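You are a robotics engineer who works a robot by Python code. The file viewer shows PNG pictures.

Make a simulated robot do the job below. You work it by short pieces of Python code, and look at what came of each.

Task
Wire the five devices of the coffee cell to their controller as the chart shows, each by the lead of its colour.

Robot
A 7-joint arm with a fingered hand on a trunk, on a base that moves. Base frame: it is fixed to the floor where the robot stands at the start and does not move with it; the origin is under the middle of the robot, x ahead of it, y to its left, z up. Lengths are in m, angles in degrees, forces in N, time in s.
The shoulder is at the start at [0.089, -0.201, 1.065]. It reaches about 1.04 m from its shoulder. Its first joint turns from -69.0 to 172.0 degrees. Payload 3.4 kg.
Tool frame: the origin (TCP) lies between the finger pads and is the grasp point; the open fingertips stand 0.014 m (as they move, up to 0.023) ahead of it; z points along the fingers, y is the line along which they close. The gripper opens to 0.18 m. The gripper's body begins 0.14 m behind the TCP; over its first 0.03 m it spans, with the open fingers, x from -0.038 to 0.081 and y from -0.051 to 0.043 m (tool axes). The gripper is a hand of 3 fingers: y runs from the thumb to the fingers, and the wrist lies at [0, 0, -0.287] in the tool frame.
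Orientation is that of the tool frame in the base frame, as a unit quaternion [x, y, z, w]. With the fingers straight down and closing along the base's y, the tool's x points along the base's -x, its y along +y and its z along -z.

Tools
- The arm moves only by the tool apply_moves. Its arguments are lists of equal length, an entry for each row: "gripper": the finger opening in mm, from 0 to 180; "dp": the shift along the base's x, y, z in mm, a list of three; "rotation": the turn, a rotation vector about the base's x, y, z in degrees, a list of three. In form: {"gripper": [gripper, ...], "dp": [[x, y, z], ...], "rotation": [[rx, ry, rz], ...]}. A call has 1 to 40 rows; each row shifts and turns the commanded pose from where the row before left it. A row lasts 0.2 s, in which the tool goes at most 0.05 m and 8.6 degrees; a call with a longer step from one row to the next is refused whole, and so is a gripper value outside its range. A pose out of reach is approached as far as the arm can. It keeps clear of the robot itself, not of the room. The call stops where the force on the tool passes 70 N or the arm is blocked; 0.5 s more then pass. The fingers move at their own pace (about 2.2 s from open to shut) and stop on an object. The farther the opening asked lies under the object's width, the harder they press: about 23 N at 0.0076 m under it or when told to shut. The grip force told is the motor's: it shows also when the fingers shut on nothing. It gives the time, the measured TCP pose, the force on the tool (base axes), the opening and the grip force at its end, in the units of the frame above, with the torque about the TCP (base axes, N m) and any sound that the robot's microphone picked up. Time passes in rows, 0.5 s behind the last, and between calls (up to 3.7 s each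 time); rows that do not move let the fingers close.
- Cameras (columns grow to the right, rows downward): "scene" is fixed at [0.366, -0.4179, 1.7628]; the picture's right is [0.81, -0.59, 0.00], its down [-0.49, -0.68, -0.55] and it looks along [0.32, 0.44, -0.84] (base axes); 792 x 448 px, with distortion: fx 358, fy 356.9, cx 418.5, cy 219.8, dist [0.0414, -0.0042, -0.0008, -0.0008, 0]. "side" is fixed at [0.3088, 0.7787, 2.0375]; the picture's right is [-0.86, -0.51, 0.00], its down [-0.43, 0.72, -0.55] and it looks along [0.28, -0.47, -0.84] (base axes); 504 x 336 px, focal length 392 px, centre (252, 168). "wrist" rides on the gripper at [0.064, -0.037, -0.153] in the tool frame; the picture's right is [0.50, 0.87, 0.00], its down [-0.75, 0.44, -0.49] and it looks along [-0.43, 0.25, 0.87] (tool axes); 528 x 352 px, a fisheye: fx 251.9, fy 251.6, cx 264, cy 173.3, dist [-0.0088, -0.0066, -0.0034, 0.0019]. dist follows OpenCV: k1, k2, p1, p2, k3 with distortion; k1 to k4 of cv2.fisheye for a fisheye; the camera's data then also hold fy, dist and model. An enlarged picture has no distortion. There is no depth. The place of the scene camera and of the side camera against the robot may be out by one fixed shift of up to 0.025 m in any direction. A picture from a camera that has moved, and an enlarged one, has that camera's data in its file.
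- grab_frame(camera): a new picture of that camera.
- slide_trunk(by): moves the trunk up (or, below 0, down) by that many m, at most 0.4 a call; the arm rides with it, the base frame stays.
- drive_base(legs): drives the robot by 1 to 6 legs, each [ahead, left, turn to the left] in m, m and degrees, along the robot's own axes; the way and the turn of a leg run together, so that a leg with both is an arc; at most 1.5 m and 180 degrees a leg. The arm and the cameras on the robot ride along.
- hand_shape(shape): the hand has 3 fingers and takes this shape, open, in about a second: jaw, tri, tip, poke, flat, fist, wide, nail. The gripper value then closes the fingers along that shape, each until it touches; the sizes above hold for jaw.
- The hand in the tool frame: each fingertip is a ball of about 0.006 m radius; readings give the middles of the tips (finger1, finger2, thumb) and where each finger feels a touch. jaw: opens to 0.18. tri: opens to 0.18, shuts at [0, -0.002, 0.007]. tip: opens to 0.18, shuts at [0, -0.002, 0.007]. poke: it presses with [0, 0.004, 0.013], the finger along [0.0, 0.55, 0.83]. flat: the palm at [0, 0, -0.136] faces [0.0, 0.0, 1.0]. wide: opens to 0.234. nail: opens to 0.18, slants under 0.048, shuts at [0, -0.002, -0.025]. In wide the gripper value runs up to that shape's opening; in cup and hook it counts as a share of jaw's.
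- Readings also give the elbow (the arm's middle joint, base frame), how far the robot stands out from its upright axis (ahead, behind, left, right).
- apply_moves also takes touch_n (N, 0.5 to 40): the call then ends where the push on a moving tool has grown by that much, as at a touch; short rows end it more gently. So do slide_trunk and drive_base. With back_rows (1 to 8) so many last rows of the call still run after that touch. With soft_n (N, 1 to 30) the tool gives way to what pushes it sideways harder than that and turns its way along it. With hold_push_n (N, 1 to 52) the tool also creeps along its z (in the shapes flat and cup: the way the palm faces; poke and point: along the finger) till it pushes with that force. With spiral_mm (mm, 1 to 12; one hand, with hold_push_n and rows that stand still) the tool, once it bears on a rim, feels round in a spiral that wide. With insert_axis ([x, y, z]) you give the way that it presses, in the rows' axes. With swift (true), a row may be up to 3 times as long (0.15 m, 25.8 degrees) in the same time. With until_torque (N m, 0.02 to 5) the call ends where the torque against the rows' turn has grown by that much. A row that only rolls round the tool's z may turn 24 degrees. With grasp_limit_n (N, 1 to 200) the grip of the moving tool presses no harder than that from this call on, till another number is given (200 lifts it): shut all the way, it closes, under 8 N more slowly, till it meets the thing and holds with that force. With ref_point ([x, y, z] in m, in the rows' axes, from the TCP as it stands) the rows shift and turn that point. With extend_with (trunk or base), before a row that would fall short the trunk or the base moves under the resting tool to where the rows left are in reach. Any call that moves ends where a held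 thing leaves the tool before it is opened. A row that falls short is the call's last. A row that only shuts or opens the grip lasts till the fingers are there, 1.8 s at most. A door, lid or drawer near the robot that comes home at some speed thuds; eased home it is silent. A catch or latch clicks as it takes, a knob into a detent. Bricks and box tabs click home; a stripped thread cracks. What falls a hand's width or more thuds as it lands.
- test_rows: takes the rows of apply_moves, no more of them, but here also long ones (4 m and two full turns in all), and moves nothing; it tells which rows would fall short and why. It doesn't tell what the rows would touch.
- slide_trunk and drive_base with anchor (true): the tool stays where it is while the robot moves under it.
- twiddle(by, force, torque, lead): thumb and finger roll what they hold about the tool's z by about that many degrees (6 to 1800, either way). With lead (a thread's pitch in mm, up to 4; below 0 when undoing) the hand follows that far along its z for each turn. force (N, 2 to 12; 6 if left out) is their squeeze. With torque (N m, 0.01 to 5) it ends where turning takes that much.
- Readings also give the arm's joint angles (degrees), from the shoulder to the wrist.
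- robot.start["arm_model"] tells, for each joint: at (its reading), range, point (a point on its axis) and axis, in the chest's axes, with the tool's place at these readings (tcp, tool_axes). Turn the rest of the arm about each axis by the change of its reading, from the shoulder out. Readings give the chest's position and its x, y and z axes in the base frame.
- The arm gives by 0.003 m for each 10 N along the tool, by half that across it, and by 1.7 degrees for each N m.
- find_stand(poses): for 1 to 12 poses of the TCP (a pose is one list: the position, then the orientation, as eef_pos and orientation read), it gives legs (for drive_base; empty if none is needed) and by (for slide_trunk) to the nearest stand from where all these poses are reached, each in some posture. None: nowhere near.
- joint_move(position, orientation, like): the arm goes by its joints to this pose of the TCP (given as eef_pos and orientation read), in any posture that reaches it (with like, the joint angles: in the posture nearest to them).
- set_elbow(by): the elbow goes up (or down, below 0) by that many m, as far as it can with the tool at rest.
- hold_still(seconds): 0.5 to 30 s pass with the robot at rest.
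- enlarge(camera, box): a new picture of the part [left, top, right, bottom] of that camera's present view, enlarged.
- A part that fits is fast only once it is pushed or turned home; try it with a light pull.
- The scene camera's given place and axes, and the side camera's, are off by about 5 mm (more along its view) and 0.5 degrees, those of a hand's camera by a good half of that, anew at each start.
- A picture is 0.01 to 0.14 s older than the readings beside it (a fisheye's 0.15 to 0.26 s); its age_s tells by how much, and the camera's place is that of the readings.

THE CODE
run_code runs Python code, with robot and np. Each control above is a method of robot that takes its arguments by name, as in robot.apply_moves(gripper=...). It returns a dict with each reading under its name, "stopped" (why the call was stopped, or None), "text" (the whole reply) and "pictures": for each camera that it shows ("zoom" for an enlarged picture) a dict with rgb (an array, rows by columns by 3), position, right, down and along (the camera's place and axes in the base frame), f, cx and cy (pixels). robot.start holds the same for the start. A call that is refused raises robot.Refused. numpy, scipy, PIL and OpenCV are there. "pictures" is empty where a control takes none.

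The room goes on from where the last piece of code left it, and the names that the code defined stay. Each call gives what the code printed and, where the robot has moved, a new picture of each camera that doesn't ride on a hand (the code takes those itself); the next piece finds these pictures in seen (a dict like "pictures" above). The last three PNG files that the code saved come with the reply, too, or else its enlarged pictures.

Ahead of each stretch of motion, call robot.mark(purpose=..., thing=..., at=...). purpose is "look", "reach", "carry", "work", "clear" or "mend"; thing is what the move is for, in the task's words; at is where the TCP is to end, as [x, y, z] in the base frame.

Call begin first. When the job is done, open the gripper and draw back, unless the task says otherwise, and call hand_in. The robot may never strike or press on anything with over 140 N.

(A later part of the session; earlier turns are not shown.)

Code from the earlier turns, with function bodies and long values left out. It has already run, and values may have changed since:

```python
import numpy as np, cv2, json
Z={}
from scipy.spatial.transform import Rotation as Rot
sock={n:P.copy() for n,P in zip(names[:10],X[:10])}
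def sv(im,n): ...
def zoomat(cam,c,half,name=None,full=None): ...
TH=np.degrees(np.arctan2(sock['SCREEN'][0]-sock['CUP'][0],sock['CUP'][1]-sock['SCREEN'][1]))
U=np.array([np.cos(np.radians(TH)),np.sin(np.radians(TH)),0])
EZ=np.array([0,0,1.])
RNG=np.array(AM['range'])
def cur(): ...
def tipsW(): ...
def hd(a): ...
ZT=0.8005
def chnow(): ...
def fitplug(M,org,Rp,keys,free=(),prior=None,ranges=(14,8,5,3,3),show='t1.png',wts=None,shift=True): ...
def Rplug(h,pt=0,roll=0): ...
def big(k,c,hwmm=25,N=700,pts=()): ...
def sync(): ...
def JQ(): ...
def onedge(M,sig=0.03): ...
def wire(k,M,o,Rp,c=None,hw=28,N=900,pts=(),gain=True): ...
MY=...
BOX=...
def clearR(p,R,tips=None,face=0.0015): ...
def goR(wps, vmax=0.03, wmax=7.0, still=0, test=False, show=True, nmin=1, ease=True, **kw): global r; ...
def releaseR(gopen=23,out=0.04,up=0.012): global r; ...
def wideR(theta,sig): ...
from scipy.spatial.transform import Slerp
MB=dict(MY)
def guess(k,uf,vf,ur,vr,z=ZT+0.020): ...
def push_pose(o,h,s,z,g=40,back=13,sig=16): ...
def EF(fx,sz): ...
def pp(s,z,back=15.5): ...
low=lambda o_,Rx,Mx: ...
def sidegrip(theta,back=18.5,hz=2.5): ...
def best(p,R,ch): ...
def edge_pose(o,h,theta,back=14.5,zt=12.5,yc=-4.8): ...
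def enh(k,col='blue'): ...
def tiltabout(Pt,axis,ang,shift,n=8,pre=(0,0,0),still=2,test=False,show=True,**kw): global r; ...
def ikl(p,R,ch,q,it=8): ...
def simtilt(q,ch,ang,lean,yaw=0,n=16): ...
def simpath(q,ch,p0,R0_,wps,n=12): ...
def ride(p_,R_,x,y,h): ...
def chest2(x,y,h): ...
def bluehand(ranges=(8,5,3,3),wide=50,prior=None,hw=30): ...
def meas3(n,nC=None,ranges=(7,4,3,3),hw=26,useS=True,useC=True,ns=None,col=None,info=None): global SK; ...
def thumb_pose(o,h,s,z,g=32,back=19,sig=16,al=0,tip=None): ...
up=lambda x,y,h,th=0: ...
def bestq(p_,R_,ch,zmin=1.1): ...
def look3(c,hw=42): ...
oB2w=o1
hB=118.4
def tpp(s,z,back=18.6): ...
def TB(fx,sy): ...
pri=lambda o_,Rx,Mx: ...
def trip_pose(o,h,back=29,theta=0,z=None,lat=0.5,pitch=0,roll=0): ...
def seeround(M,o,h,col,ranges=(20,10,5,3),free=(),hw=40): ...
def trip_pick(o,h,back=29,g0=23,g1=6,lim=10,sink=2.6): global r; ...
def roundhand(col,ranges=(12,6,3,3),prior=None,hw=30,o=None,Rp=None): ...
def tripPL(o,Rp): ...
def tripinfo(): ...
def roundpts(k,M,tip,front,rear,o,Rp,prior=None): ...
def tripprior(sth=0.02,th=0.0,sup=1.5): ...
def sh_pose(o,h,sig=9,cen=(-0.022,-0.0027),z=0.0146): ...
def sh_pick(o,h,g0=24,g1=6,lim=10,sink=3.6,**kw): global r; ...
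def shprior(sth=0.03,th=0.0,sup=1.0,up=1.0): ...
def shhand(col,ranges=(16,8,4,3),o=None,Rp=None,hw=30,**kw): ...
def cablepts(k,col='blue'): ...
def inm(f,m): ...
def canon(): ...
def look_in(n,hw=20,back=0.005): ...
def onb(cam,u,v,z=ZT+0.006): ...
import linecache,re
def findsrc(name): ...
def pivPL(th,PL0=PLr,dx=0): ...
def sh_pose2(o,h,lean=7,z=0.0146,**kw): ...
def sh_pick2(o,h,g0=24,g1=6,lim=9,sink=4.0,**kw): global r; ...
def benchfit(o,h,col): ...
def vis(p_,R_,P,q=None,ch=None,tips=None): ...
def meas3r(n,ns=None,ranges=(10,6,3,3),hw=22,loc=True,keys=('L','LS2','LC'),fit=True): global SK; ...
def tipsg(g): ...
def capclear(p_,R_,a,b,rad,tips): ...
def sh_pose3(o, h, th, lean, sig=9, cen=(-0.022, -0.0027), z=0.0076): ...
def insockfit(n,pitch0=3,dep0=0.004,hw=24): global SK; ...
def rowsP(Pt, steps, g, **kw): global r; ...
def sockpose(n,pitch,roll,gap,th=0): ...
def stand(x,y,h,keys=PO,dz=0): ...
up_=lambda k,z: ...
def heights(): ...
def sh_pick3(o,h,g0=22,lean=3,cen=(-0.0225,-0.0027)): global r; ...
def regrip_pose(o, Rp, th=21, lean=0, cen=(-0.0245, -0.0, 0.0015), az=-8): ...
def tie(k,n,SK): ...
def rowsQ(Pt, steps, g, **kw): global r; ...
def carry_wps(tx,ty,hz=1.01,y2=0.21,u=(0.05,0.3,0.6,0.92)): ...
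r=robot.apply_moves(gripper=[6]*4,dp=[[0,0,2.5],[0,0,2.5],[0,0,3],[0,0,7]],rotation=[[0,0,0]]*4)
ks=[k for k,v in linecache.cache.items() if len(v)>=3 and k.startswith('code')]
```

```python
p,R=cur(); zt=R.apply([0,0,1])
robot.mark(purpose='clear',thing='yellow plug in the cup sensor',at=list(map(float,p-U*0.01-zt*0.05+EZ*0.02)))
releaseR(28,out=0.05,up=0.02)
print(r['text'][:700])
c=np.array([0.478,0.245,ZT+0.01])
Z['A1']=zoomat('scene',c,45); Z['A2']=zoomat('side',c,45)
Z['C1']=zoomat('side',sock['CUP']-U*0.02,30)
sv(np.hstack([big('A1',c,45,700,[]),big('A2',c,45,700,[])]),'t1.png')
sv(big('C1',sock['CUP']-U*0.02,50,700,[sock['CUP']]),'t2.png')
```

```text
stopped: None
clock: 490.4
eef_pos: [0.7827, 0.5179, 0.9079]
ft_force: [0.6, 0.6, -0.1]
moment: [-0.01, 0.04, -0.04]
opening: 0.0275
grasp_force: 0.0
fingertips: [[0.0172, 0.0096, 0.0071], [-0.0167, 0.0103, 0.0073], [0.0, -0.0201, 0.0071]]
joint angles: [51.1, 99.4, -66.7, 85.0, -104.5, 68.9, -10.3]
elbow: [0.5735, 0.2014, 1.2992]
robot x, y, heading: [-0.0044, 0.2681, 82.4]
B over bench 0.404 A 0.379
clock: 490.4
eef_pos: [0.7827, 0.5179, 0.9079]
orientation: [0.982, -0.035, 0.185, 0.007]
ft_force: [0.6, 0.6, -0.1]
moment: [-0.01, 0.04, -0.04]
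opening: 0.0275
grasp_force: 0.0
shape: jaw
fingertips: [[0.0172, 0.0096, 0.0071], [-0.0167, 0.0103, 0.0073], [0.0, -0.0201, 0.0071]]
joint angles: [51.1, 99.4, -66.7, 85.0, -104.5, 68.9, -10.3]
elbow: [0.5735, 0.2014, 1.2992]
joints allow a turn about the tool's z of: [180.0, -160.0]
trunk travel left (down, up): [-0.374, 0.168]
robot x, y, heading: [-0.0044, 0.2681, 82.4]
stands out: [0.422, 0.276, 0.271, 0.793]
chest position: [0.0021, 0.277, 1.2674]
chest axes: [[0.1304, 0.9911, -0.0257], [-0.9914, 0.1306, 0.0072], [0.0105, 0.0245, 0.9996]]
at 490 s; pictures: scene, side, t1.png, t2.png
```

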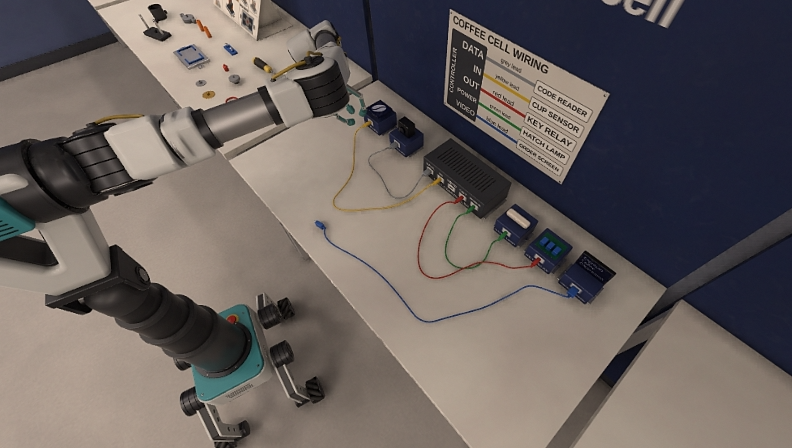

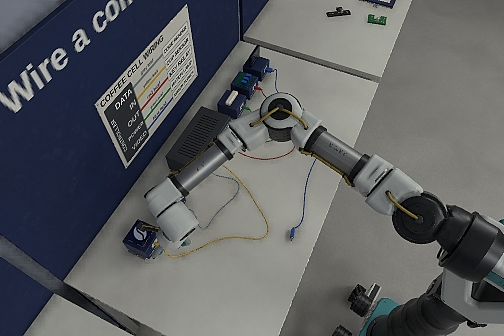

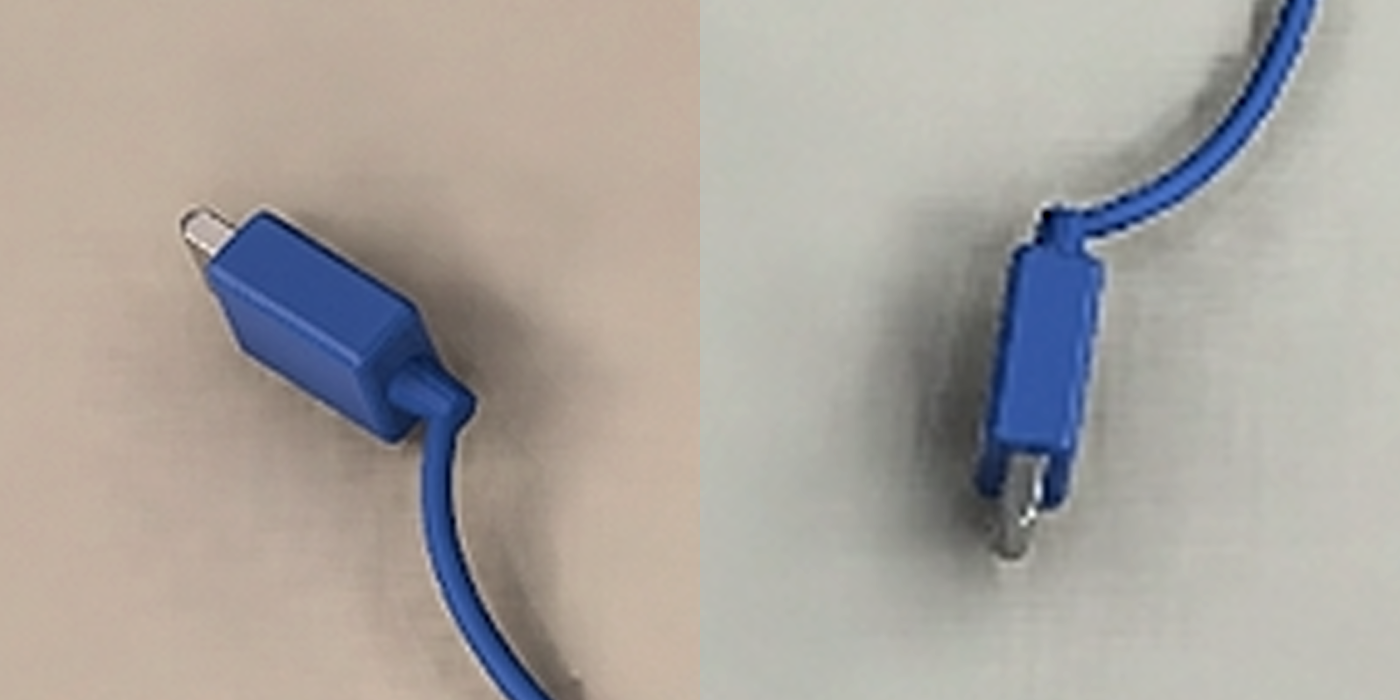

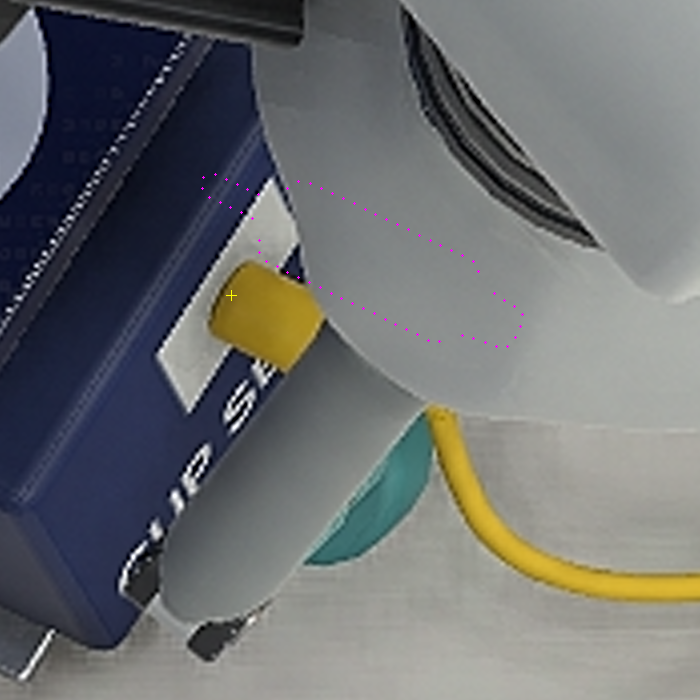

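```python
import linecache
for n in ['wideR','Rplug','fitplug','guess','onedge','ontable','handpts','rowsQ','pushR','tiltabout']:
    print(findsrc(n)); print('--')
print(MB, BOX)
```

```text
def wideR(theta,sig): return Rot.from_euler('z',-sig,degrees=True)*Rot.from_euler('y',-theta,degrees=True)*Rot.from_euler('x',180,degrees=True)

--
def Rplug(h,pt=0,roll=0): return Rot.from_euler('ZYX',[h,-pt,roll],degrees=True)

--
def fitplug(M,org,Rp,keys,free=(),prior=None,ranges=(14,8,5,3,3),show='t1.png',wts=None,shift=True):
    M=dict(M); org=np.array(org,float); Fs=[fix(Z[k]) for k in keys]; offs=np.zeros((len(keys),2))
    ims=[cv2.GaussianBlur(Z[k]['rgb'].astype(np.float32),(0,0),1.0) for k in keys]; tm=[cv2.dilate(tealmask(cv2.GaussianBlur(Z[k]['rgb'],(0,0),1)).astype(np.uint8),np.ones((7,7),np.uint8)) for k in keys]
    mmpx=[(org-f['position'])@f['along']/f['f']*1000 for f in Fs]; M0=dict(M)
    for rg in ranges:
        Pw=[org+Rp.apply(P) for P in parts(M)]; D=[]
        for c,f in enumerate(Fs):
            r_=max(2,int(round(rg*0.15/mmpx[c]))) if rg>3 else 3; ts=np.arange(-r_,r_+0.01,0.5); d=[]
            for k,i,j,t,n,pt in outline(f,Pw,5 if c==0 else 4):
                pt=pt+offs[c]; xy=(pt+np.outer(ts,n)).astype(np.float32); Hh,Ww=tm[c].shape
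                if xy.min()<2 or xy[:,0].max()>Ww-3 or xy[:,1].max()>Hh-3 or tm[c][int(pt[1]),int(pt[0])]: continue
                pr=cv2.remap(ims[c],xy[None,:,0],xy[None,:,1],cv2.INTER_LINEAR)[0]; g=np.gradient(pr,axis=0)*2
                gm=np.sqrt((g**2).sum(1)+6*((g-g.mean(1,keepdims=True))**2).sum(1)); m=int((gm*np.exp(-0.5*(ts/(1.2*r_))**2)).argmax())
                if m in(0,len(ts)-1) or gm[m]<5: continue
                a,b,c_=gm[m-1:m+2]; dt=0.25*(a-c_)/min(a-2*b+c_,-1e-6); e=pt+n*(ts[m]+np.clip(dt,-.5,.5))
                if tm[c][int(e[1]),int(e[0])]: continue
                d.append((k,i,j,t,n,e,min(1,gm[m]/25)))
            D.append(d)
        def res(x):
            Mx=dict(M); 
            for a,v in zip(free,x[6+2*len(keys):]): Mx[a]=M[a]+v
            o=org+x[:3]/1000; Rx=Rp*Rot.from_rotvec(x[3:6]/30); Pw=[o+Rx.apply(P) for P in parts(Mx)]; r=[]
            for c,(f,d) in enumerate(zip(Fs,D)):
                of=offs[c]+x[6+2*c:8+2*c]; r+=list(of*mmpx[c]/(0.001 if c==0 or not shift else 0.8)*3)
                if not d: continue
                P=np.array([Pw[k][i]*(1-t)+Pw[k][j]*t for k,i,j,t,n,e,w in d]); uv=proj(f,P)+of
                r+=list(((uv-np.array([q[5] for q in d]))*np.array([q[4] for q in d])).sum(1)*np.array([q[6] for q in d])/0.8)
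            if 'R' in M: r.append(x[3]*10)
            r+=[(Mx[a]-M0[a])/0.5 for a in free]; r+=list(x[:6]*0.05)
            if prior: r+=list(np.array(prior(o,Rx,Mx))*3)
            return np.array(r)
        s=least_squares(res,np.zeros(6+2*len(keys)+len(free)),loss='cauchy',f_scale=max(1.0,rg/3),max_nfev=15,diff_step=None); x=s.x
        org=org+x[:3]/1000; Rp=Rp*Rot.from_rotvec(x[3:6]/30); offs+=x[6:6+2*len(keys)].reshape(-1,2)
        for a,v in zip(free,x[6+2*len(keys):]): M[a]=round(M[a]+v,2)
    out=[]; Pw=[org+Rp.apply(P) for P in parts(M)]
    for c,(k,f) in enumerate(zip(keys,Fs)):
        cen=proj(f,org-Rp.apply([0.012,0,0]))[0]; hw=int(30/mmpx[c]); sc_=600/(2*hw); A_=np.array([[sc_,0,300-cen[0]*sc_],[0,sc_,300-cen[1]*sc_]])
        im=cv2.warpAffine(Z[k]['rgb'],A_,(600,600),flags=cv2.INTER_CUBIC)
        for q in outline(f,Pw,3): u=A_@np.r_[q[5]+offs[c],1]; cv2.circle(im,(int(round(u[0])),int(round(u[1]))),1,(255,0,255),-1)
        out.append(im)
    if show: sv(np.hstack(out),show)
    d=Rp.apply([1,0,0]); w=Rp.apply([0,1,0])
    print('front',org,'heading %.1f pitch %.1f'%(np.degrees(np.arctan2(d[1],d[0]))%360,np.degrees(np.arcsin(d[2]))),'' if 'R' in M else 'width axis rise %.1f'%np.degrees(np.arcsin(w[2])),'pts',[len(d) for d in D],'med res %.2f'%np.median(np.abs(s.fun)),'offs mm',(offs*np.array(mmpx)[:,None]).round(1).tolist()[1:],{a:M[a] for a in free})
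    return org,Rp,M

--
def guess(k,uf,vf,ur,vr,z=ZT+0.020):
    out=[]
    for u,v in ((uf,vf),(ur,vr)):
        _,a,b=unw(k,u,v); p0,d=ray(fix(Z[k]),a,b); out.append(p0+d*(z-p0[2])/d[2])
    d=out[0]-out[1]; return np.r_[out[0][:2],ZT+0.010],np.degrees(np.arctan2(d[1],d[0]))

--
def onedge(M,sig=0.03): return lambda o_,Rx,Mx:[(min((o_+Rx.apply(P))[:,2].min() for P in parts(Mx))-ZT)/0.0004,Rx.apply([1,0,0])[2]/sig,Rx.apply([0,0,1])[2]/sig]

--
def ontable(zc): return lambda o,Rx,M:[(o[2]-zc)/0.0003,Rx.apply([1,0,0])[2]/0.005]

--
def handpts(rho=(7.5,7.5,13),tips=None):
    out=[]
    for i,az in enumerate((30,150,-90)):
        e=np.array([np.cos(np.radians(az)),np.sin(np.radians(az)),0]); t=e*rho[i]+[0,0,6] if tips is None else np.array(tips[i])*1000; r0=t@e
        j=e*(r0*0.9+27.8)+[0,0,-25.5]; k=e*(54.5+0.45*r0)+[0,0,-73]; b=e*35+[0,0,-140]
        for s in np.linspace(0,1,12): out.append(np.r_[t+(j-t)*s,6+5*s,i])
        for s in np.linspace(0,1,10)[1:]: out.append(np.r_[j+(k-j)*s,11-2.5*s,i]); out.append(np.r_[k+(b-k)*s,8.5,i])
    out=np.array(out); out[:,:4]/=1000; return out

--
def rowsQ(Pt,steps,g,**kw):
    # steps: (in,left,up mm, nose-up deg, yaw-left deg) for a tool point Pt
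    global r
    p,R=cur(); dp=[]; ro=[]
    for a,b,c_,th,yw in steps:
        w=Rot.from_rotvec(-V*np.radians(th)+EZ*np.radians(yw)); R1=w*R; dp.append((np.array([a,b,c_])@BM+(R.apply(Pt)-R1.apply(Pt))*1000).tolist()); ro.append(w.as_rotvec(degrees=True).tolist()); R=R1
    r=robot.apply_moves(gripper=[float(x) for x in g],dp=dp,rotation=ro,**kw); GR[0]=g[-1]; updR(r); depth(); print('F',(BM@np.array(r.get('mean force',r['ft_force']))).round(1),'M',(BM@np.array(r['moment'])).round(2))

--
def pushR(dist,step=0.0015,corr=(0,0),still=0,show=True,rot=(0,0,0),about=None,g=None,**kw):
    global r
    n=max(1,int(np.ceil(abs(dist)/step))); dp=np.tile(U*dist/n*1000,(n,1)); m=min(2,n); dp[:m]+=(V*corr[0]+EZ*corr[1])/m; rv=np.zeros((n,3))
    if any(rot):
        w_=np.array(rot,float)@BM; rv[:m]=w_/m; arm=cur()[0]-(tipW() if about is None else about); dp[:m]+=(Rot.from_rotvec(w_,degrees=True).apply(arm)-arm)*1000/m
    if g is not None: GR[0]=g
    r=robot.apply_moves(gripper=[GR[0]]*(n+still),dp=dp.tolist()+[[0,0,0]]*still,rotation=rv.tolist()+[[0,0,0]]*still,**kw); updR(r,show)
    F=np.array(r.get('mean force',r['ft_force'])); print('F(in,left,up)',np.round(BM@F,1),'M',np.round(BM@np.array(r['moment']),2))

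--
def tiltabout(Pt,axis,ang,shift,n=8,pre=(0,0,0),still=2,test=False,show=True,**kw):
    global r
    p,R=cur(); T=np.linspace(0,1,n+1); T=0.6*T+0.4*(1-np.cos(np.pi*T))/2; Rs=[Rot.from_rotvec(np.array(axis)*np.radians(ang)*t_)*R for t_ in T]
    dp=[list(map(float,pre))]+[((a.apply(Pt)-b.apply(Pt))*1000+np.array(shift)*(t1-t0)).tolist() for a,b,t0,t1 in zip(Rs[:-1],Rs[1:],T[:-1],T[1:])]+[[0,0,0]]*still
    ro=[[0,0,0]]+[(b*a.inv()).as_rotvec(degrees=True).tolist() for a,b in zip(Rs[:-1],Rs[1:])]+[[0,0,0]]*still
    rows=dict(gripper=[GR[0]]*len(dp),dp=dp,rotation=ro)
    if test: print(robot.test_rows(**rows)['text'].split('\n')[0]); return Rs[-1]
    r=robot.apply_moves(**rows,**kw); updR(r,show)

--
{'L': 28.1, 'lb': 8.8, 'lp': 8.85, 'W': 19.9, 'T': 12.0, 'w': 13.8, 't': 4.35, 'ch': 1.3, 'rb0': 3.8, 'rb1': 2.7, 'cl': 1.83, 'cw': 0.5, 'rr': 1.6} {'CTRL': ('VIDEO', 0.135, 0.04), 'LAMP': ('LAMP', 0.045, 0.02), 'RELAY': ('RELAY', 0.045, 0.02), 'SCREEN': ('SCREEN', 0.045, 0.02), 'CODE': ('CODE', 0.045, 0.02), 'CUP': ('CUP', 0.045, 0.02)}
at 490 s; pictures: none, as the robot has not moved
```

```python
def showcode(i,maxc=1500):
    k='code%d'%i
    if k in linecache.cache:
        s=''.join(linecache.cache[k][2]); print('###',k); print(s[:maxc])
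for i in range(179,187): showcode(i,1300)
```

```text
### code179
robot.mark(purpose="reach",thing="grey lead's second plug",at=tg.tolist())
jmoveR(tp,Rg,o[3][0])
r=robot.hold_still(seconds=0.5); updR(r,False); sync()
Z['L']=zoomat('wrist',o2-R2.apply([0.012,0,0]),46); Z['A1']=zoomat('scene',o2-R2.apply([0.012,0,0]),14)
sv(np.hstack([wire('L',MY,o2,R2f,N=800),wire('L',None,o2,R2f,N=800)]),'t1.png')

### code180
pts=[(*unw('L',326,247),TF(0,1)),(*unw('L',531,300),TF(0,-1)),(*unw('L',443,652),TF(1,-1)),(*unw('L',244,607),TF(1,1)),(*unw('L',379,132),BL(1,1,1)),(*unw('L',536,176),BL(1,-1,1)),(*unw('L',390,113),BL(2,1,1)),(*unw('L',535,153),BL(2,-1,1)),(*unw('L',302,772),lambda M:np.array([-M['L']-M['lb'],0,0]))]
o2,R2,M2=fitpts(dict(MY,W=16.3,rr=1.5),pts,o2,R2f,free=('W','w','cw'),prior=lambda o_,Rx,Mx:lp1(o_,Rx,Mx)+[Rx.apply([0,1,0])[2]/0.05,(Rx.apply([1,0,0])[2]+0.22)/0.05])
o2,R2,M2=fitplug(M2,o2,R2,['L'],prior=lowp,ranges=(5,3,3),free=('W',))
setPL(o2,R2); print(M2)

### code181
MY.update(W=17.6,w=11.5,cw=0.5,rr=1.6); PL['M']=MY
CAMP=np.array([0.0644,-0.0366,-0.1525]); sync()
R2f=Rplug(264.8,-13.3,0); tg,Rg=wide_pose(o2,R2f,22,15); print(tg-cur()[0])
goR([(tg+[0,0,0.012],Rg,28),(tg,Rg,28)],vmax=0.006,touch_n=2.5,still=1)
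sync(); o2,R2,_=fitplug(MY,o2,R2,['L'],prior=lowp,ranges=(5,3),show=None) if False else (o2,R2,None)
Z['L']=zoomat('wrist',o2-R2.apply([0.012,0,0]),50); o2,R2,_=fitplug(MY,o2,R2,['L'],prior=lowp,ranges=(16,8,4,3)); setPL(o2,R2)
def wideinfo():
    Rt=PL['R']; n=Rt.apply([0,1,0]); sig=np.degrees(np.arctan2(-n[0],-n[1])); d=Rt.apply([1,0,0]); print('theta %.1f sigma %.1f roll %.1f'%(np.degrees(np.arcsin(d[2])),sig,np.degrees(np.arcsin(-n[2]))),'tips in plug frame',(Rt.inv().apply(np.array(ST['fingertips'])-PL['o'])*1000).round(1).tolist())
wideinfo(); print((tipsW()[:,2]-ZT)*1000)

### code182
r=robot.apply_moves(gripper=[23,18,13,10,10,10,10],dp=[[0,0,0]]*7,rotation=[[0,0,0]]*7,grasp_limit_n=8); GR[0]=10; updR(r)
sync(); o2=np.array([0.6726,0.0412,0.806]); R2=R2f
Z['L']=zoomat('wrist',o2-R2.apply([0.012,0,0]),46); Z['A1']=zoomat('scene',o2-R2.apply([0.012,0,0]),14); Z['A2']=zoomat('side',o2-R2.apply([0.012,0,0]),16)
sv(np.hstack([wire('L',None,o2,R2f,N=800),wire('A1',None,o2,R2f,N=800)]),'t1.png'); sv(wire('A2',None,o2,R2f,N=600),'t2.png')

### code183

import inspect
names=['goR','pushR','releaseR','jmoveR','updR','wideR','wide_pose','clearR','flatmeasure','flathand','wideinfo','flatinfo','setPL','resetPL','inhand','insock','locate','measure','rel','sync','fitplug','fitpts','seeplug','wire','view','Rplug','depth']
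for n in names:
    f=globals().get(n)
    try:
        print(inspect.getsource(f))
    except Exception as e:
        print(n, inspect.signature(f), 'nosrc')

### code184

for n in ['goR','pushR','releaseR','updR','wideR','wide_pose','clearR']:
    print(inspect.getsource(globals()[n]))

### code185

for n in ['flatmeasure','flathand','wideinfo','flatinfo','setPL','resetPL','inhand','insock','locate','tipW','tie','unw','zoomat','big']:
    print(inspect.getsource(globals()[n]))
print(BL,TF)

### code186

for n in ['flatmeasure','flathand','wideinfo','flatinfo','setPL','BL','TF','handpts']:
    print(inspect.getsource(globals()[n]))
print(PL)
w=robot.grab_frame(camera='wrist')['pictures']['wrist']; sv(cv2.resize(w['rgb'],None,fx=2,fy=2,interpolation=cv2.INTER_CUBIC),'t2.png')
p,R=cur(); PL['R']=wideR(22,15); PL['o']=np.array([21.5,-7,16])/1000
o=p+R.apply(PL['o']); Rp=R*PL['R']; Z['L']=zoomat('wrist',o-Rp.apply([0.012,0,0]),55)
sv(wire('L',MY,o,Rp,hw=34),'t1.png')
at 490 s; pictures: none, as the robot has not moved
```

```python
c=np.array([0.478,0.245,ZT+0.01])
wire('A1',None,c,Rplug(115),c=c,hw=45,N=700); oa,ha=guess('A1',238,240,387,338)
wire('A2',None,c,Rplug(115),c=c,hw=45,N=700); ob,hb=guess('A2',336,443,359,252)
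print(oa,ha,ob,hb,'earlier wrist fit',oB2w,hB)
oa,Ra,_=fitplug(MB,oa,Rplug(ha,0,90),[enh('A1')],prior=onedge(MB,0.002),ranges=(6,4,3),show='t1.png')
ob,Rb,_=fitplug(MB,ob,Rplug(hb,0,90),[enh('A2')],prior=onedge(MB,0.002),ranges=(6,4,3),show='t2.png')
def pinch_r(sig,D=32.): return D/(np.cos(np.radians(sig))+np.sin(np.radians(30+sig)))
def tips3(r1,r2,rt): return np.array([[r1*.866,r1*.5,7],[-r2*.866,r2*.5,7],[0,-rt,7]])/1000
def pinch_pose(o,Rp,th,sig,bt,zc=0):
    rr=pinch_r(sig); T=tips3(rr,rr-4.5,rr); R=Rp*wideR(th,sig).inv()
    P=o+Rp.apply([-bt/1000,0.016,zc/1000]); return P-R.apply(T[2]),R,T
for sig in (15,20,25,30,35):
  for bt in (23,25):
    s=''
    for th in (0,4,8,12,16):
        p_,R_,T=pinch_pose(sock['VIDEO'],Rplug(TH),th,sig,bt); s+=' %s'%(clearR(p_,R_,tips=T).get('CTRL'),)
    f1=Rplug(TH).inv().apply(p_+R_.apply(T[0])-sock['VIDEO'])*1000
    print(sig,bt,'f1',f1.round(1),s)
```

```text
[0.4732 0.2615 0.8105] 108.75820696319806 [0.4722 0.2616 0.8105] 111.54554939190719 earlier wrist fit [0.4648 0.2569 0.8104] 118.4
front [0.4727 0.2629 0.8104] heading 109.5 pitch -0.0 width axis rise 90.0 pts [27] med res 0.14 offs mm [] {}
front [0.4727 0.262  0.8105] heading 109.9 pitch -0.0 width axis rise 90.0 pts [21] med res 0.11 offs mm [] {}
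15 23 f1 [-14.8 -16.    2.4]  (-11.0, 0) (-11.0, 0) (-8.6, 0) (-6.0, 0) (-3.4, 0)
15 25 f1 [-16.8 -16.    2.4]  (-11.0, 0) (-9.8, 0) (-6.8, 0) (-4.0, 0) (-1.4, 0)
20 23 f1 [-17.6 -16.    1.6]  (-9.8, 0) (-7.1, 0) (-4.3, 0) (-1.6, 0) (1.0, 0)
20 25 f1 [-19.6 -16.    1.6]  (-7.8, 0) (-5.1, 0) (-2.3, 0) (0.4, 0) (3.0, 0)
25 23 f1 [-20.3 -16.    0.8]  (-5.1, 0) (-2.4, 0) (0.4, 0) (3.0, 0) (5.5, 0)
25 25 f1 [-22.3 -16.    0.8]  (-3.3, 0) (-0.4, 0) (2.4, 0) (5.0, 0) (7.5, 0)
30 23 f1 [-23. -16.  -0.]  (-0.5, 2) (2.4, 2) (5.2, 2) (7.6, 2) (10.0, 2)
30 25 f1 [-25. -16.  -0.]  (1.4, 2) (4.4, 2) (7.2, 2) (9.6, 2) (12.0, 2)
35 23 f1 [-25.7 -16.   -0.8]  (-2.6, 2) (0.4, 2) (3.1, 2) (5.7, 2) (8.2, 2)
35 25 f1 [-27.7 -16.   -0.8]  (-0.7, 2) (2.4, 2) (5.1, 2) (7.7, 2) (10.2, 2)
at 490 s; pictures: t1.png, t2.png
```

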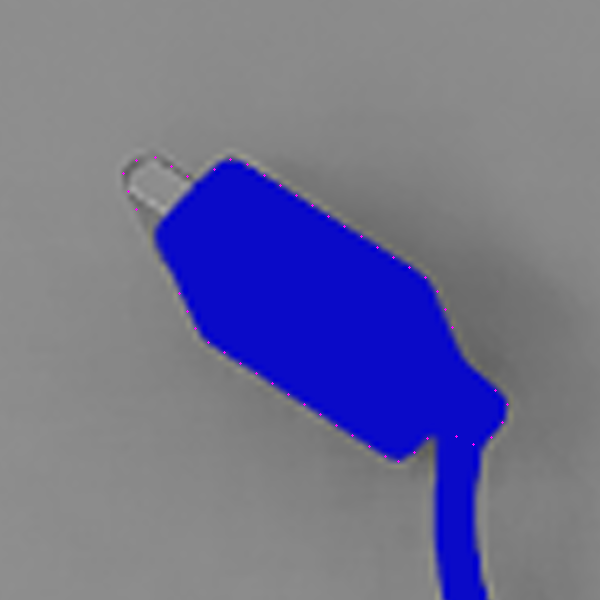

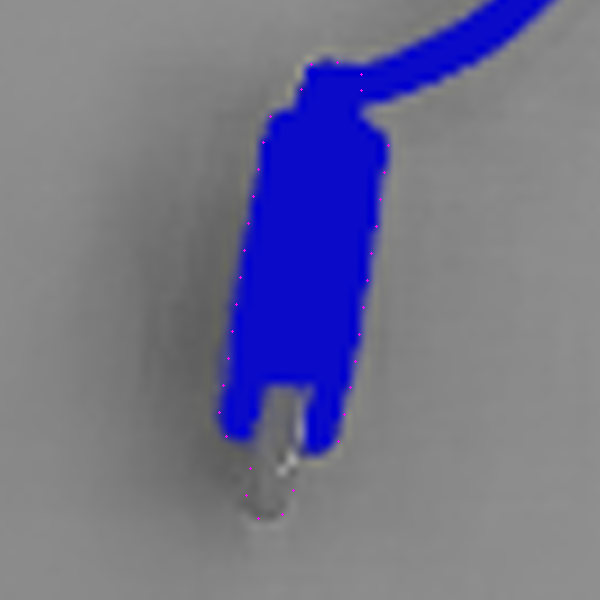

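```python
oE=np.array([0.4727,0.2624,ZT+0.010]); hE=109.7
SIDE={150:(1,2),-90:(0,1),30:(2,0)}   # (left tip, right tip)
def rollpose(o,h,sF,zF,lam,th,sig,bt,T):
    # right tip at (sF left of the standing centre, zF over the bench), hand leaned left by lam
    R=Rplug(h,0,-lam)*wideR(th,sig).inv(); P=np.array(o,float)-bt/1000*hd(h)+sF/1000*hd(h+90); P[2]=ZT+zF/1000
    return P-R.apply(T[SIDE[sig][1]]),R
T0=tips3(18.3,18.3,18.6); p,R=cur(); ch=chnow()
for sig in (150,-90):
    pa,Ra=rollpose(oE,hE,-2.5,50,32,3,sig,23.5,T0); pb,Rb=rollpose(oE,hE,-2.5,26,32,3,sig,23.5,T0); pc,Rc=rollpose(oE,hE,-32,7.5,0,4,sig,23.5,T0)
    Rv=Rplug(TH)*wideR(4,sig).inv(); pv=sock['VIDEO']+Rplug(TH).apply([-0.0235,-0.016,0.001])-Rv.apply(T0[SIDE[sig][1]])
    print(sig,'clear at VIDEO',clearR(pv,Rv,tips=T0),'at start',clearR(pb,Rb,tips=T0),'turn from now',np.degrees((Ra*R.inv()).magnitude()).round())
    seq=[(pa,Ra),(pb,Rb),(pc,Rc),(pc+[0,0,0.05],Rc),(pv-0.06*U+[0,0,0.02],Rv),(pv,Rv)]
    for x in simpath(JQ(),ch,p,R,seq,n=20): print('   ',x)
    for nm,(pp,RR) in (('start',(pb,Rb)),('end',(pc,Rc)),('video',(pv,Rv))):
        b=bestq(pp,RR,ch); print('  best',nm,None if b is None else (b[0].round(0),round(b[1]),round(b[2],2)))
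print(RNG)
```

```text
150 clear at VIDEO {'CTRL': (3.0, 2), 'table': 42.3, 'palm': 183.1, 'wrist': 202.8} at start {'table': 7.1, 'palm': 112.2, 'wrist': 148.4} turn from now 42.0
    (array([  70.,  153., -131.,  152., -174.,   44.,   69.]), -10, 5, np.float64(0.325), np.float64(0.0))
    (array([  74.,  152., -136.,  149., -177.,   45.,   68.]), -13, 0, np.float64(0.301), np.float64(0.0))
    (array([  -6.,  124.,  -84.,  124., -111.,   -6.,   57.]), -10, 12, np.float64(0.3), np.float64(0.0))
    (array([ -16.,  134.,  -80.,  127., -114.,  -15.,   64.]), 13, 1, np.float64(0.302), np.float64(0.0))
    (array([ -52.,  114.,  -80.,   70., -119.,  -54.,  189.]), -17, 7, np.float64(0.351), np.float64(0.0))
    (array([ -58.,  107.,  -71.,   53., -128.,  -56.,  202.]), -30, 1, np.float64(0.337), np.float64(0.0))
  best start (array([  28.,  108., -144.,  141.,  -49.,  -72.,  -37.]), 3, np.float64(1.34))
  best end (array([  26.,  126., -108.,  123.,  -71.,    7.,    3.]), 21, np.float64(1.45))
  best video (array([ -11.,  108., -107.,   72.,   45.,   44.,    6.]), 39, np.float64(1.36))
-90 clear at VIDEO {'CTRL': (2.9, 1), 'table': 42.3, 'palm': 189.9, 'wrist': 202.8} at start {'table': 7.3, 'palm': 123.5, 'wrist': 148.5} turn from now 159.0
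    (array([  86.,  175., -128.,  147., -148.,   42.,  145.]), -28, 10, np.float64(0.318), np.float64(0.0))
    (array([  90.,  175., -131.,  145., -152.,   42.,  145.]), -28, 0, np.float64(0.293), np.float64(0.0))
    (array([  79.,  144., -120.,  123.,  -99.,   51.,  131.]), -26, 3, np.float64(0.296), np.float64(0.0))
    (array([  75.,  148., -112.,  126.,  -93.,   55.,  129.]), -1, 0, np.float64(0.299), np.float64(0.0))
    (array([  81.,  134., -113.,   69.,  -72.,   61.,  186.]), -14, 4, np.float64(0.347), np.float64(0.0))
    (array([  89.,  124., -118.,   52.,  -69.,   63.,  179.]), -14, 1, np.float64(0.334), np.float64(0.0))
  best start None
  best end (array([  25.,  126., -108.,  124.,  -69.,    6.,  122.]), 20, np.float64(1.45))
  best video (array([-27., 108., -98.,  73.,  56.,  47., 121.]), 39, np.float64(1.35))
[[ -66.  170.]
 [ -23.  147.]
 [-147.  147.]
 [   2.  144.]
 [-164.  164.]
 [-115.  115.]
 [-172.  172.]]
at 490 s; pictures: none, as the robot has not moved
```

```python
for n in ['ikn','selfR','simjm','jmoveR','chest2','leg_to']:
    print(findsrc(n)); print('--')
def rollpose(o,h,sF,zF,lam,th,sig,bt,T,d=1):
    # d=+1 roll right (right tip on top), d=-1 roll left (left tip on top); sF measured against the roll direction
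    R=Rplug(h,0,-lam*d)*wideR(th,sig).inv(); P=np.array(o,float)-bt/1000*hd(h)+d*sF/1000*hd(h+90); P[2]=ZT+zF/1000
    return P-R.apply(T[SIDE[sig][1 if d>0 else 0]]),R
def seqfor(sig,d):
    pa,Ra=rollpose(oE,hE,-2.5,50,32,3,sig,23.5,T0,d); pb,Rb=rollpose(oE,hE,-2.5,26,32,3,sig,23.5,T0,d); pc,Rc=rollpose(oE,hE,-32,7.5,0,4,sig,23.5,T0,d)
    Rv=Rplug(TH)*wideR(4,sig).inv(); pv=sock['VIDEO']+Rplug(TH).apply([-0.0235,-0.016,0.001])-Rv.apply(T0[SIDE[sig][1]])
    return [(pa,Ra),(pb,Rb),(pc,Rc),(pc+[0,0,0.05],Rc),(pv-0.06*U+[0,0,0.02],Rv),(pv,Rv)]
p,R=cur(); ch=chnow()
for sig in (150,-90):
    seq=seqfor(sig,-1); print(sig,'left roll; turn from now',np.degrees((seq[0][1]*R.inv()).magnitude()).round())
    for x in simpath(JQ(),ch,p,R,seq,n=20): print('   ',x)
```

```text
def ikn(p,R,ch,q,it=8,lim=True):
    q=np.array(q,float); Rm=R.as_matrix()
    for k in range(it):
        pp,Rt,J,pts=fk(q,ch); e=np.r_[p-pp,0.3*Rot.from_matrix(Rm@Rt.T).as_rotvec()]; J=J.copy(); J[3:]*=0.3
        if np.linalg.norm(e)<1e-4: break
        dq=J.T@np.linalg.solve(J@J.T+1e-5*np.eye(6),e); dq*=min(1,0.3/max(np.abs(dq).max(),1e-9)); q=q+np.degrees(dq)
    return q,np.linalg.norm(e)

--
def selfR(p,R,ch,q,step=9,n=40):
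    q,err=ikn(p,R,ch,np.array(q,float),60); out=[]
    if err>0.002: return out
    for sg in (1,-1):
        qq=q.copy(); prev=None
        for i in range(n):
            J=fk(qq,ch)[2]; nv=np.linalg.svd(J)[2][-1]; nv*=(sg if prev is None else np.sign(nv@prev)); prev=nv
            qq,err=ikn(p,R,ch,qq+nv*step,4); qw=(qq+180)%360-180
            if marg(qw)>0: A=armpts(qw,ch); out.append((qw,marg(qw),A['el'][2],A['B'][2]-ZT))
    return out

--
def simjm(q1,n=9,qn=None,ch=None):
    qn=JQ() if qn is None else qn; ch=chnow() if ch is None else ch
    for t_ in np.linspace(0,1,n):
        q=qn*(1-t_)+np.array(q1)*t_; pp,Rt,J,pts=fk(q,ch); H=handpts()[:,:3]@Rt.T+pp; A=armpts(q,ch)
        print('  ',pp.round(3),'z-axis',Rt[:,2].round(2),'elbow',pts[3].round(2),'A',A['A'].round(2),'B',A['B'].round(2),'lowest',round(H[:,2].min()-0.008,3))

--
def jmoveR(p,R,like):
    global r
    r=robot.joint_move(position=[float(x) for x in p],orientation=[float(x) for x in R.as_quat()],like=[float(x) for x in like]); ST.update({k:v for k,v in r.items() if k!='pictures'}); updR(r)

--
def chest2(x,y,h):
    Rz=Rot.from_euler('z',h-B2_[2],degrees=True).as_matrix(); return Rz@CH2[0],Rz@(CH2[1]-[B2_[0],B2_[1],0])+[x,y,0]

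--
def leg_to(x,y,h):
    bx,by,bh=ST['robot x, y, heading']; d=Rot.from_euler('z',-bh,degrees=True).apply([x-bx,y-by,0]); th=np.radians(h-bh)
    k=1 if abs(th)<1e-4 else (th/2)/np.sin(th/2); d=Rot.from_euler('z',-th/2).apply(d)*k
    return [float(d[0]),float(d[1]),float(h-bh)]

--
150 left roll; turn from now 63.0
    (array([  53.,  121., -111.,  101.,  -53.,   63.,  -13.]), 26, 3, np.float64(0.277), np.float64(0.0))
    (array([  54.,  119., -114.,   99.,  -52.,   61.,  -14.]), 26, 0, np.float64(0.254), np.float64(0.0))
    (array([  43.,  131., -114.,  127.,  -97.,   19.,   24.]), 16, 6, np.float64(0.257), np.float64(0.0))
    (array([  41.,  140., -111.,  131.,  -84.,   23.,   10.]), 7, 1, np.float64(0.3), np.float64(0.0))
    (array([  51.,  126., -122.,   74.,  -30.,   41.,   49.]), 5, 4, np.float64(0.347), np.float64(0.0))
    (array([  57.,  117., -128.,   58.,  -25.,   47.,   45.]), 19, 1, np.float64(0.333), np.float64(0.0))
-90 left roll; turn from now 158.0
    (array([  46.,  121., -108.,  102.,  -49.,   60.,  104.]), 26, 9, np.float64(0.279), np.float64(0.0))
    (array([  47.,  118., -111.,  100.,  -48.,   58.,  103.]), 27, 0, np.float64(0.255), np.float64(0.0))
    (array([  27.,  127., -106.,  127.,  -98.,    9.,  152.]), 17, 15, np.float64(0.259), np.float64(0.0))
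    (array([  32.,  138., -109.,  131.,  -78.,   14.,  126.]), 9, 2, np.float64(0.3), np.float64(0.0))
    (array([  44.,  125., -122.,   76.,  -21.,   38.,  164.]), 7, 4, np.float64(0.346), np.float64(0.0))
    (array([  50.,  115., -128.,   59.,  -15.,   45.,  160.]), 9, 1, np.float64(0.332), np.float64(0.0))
at 490 s; pictures: none, as the robot has not moved
```

```python
print(findsrc('locate')); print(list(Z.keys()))
import glob,os
print([(f,int(os.path.getmtime(f))%100000) for f in glob.glob('*.png')][:40])
c=sock['VIDEO']; Z['v1']=zoomat('scene',c,14); Z['v2']=zoomat('side',c,14)
sv(np.hstack([wire(k,None,c,Rplug(TH),c=c,hw=30,N=700) for k in ('v1','v2')]),'t1.png')
```

```text
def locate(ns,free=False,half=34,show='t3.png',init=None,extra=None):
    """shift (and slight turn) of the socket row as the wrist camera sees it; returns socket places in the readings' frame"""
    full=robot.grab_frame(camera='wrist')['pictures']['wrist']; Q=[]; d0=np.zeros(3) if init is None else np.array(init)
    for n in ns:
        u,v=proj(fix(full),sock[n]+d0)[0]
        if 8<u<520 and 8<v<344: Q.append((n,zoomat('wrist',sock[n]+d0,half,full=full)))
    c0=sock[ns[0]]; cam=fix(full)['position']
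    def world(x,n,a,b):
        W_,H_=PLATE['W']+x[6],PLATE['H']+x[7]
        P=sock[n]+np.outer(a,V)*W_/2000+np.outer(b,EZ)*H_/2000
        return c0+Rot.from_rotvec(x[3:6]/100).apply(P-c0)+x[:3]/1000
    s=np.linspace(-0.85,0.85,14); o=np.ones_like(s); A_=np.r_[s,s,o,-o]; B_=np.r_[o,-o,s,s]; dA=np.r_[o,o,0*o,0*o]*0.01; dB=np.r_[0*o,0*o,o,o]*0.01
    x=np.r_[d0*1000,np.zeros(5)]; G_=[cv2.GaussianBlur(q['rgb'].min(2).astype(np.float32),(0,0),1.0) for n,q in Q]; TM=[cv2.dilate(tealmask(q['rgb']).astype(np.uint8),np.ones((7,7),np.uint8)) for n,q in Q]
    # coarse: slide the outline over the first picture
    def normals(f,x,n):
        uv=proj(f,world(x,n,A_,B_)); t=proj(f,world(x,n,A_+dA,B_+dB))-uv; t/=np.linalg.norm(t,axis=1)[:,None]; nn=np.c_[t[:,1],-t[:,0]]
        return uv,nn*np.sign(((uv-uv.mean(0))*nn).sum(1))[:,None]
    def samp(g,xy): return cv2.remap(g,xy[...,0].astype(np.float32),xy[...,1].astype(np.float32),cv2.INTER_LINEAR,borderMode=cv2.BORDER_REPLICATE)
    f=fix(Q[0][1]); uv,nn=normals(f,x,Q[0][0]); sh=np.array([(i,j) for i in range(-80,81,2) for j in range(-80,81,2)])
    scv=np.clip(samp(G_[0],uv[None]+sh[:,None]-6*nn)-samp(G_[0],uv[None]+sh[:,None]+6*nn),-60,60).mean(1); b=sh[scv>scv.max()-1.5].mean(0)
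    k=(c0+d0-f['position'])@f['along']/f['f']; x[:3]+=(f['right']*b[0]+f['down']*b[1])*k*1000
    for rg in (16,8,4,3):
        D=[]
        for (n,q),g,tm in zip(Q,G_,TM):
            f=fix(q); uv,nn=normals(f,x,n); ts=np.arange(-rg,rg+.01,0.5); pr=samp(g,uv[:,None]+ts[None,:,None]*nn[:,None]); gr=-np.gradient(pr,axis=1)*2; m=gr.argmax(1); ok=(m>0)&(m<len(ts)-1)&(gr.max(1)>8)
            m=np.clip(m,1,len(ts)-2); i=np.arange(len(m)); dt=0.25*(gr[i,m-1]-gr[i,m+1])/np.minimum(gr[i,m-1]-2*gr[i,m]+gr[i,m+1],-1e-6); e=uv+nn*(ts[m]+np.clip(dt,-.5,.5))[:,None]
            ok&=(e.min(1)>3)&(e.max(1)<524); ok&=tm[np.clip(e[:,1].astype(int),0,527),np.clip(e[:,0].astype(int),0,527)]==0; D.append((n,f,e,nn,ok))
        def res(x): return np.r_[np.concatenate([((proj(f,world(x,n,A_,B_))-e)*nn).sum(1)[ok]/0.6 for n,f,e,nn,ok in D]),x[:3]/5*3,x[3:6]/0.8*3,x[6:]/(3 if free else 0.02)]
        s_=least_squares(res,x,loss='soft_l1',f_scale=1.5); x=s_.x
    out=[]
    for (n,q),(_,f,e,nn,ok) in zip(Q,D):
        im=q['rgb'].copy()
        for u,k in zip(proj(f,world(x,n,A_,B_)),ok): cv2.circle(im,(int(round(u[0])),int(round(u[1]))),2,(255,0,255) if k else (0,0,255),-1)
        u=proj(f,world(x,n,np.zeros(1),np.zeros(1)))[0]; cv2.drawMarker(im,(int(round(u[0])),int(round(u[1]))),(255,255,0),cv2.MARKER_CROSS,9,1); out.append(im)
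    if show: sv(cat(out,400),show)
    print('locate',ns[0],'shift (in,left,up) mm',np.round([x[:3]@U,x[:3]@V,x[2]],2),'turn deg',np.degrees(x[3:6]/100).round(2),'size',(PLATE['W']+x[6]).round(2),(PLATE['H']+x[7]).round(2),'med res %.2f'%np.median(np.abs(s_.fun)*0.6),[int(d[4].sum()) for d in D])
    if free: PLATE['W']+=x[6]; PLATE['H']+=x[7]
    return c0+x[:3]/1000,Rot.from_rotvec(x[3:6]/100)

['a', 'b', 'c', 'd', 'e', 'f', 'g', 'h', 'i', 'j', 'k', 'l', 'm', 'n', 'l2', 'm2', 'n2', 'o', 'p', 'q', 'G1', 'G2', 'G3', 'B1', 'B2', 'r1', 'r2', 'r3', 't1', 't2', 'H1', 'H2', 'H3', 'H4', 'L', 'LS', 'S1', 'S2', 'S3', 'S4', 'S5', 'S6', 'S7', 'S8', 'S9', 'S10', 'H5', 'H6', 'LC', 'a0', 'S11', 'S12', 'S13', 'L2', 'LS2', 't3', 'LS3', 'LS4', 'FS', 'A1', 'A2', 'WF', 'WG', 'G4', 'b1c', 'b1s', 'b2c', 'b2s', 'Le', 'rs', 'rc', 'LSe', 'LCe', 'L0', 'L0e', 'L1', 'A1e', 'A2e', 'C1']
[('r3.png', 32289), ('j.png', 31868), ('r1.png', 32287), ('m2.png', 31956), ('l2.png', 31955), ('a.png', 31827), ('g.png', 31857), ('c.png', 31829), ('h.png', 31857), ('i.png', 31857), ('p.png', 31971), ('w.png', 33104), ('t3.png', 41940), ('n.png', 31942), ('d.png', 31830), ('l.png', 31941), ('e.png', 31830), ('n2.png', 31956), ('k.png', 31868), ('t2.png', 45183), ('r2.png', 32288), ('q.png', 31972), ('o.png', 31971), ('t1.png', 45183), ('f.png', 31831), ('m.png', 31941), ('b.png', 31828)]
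at 490 s; pictures: t1.png
```

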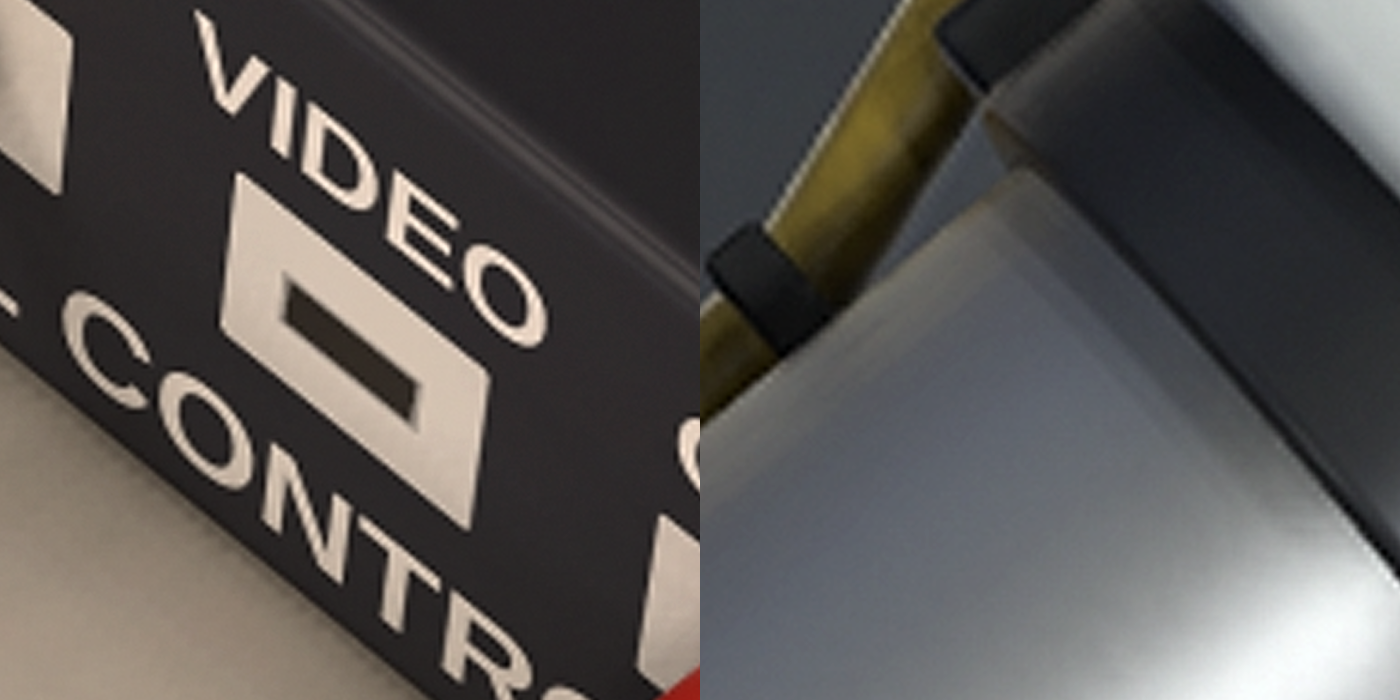

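```python
T0=tips3(17.3,17.3,18.3)
pa,Ra=rollpose(oE,hE,-2.5,38,32,2,150,23.0,T0,-1); pc,Rc=rollpose(oE,hE,-32,7.5,0,4,150,23.0,T0,-1)
p,R=cur(); sl=Slerp([0,1],Rot.concatenate([R,Ra]))
wps=[(p+(pa-p)*0.5+[0,0,0.03],sl(0.55),25),(pa+[0.004,0.004,0.022],sl(0.98),23.5),(pa,Ra,23.5)]
print(pa,clearR(pa,Ra,tips=T0)); print(simpath(JQ(),chnow(),p,R,[(a,b) for a,b,_ in wps]))
if goR(wps,vmax=0.035,wmax=7,test=True):
    robot.mark(purpose='reach',thing="blue lead's free plug",at=[float(x) for x in pa-[0,0,0.012]])
    goR(wps,vmax=0.035,wmax=7,still=4,grasp_limit_n=3)
    sync(); c=oE-0.018*hd(hE)+[0,0,0.006]; Z['L']=zoomat('wrist',c,60); Z['LS']=zoomat('side',c,15); Z['LC']=zoomat('scene',c,15)
    sv(np.hstack([wire(k,MB,oE,Rplug(hE,0,90),c=c,hw=42,N=640,pts=list(tipsW())) for k in ('L','LS','LC')]),'t1.png')
```

```text
[0.4964 0.237  0.8362] {'table': 19.7, 'palm': 162.4, 'wrist': 161.2}
[(array([ 51., 113., -81.,  94., -74.,  73.,  -5.]), 34, 3, np.float64(0.381), np.float64(0.0)), (array([  53.,  122., -108.,  102.,  -56.,   65.,  -11.]), 25, 3, np.float64(0.291), np.float64(0.0)), (array([  54.,  120., -112.,  101.,  -55.,   63.,  -12.]), 25, 0, np.float64(0.266), np.float64(0.0))]
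15 every row is in reach
stopped: None
clock: 495.0
eef_pos: [0.4938, 0.2366, 0.8383]
ft_force: [-0.1, 0.3, 0.0]
mean force: [-0.1, 0.21, 0.01]
moment: [0.0, -0.03, 0.01]
opening: 0.0243
grasp_force: 0.1
fingertips: [[0.0168, 0.0087, 0.0068], [-0.0159, 0.0085, 0.0061], [0.0011, -0.0177, 0.0065]]
joint angles: [55.5, 121.3, -112.2, 102.1, -56.2, 63.1, -10.6]
elbow: [0.5187, 0.0797, 1.3596]
robot x, y, heading: [-0.0047, 0.2681, 82.4]
B over bench 0.272 A 0.286
sync: moved [-0.3 -0.6 -0.7] deg 0.09
at 495 s; pictures: scene, side, t1.png
```

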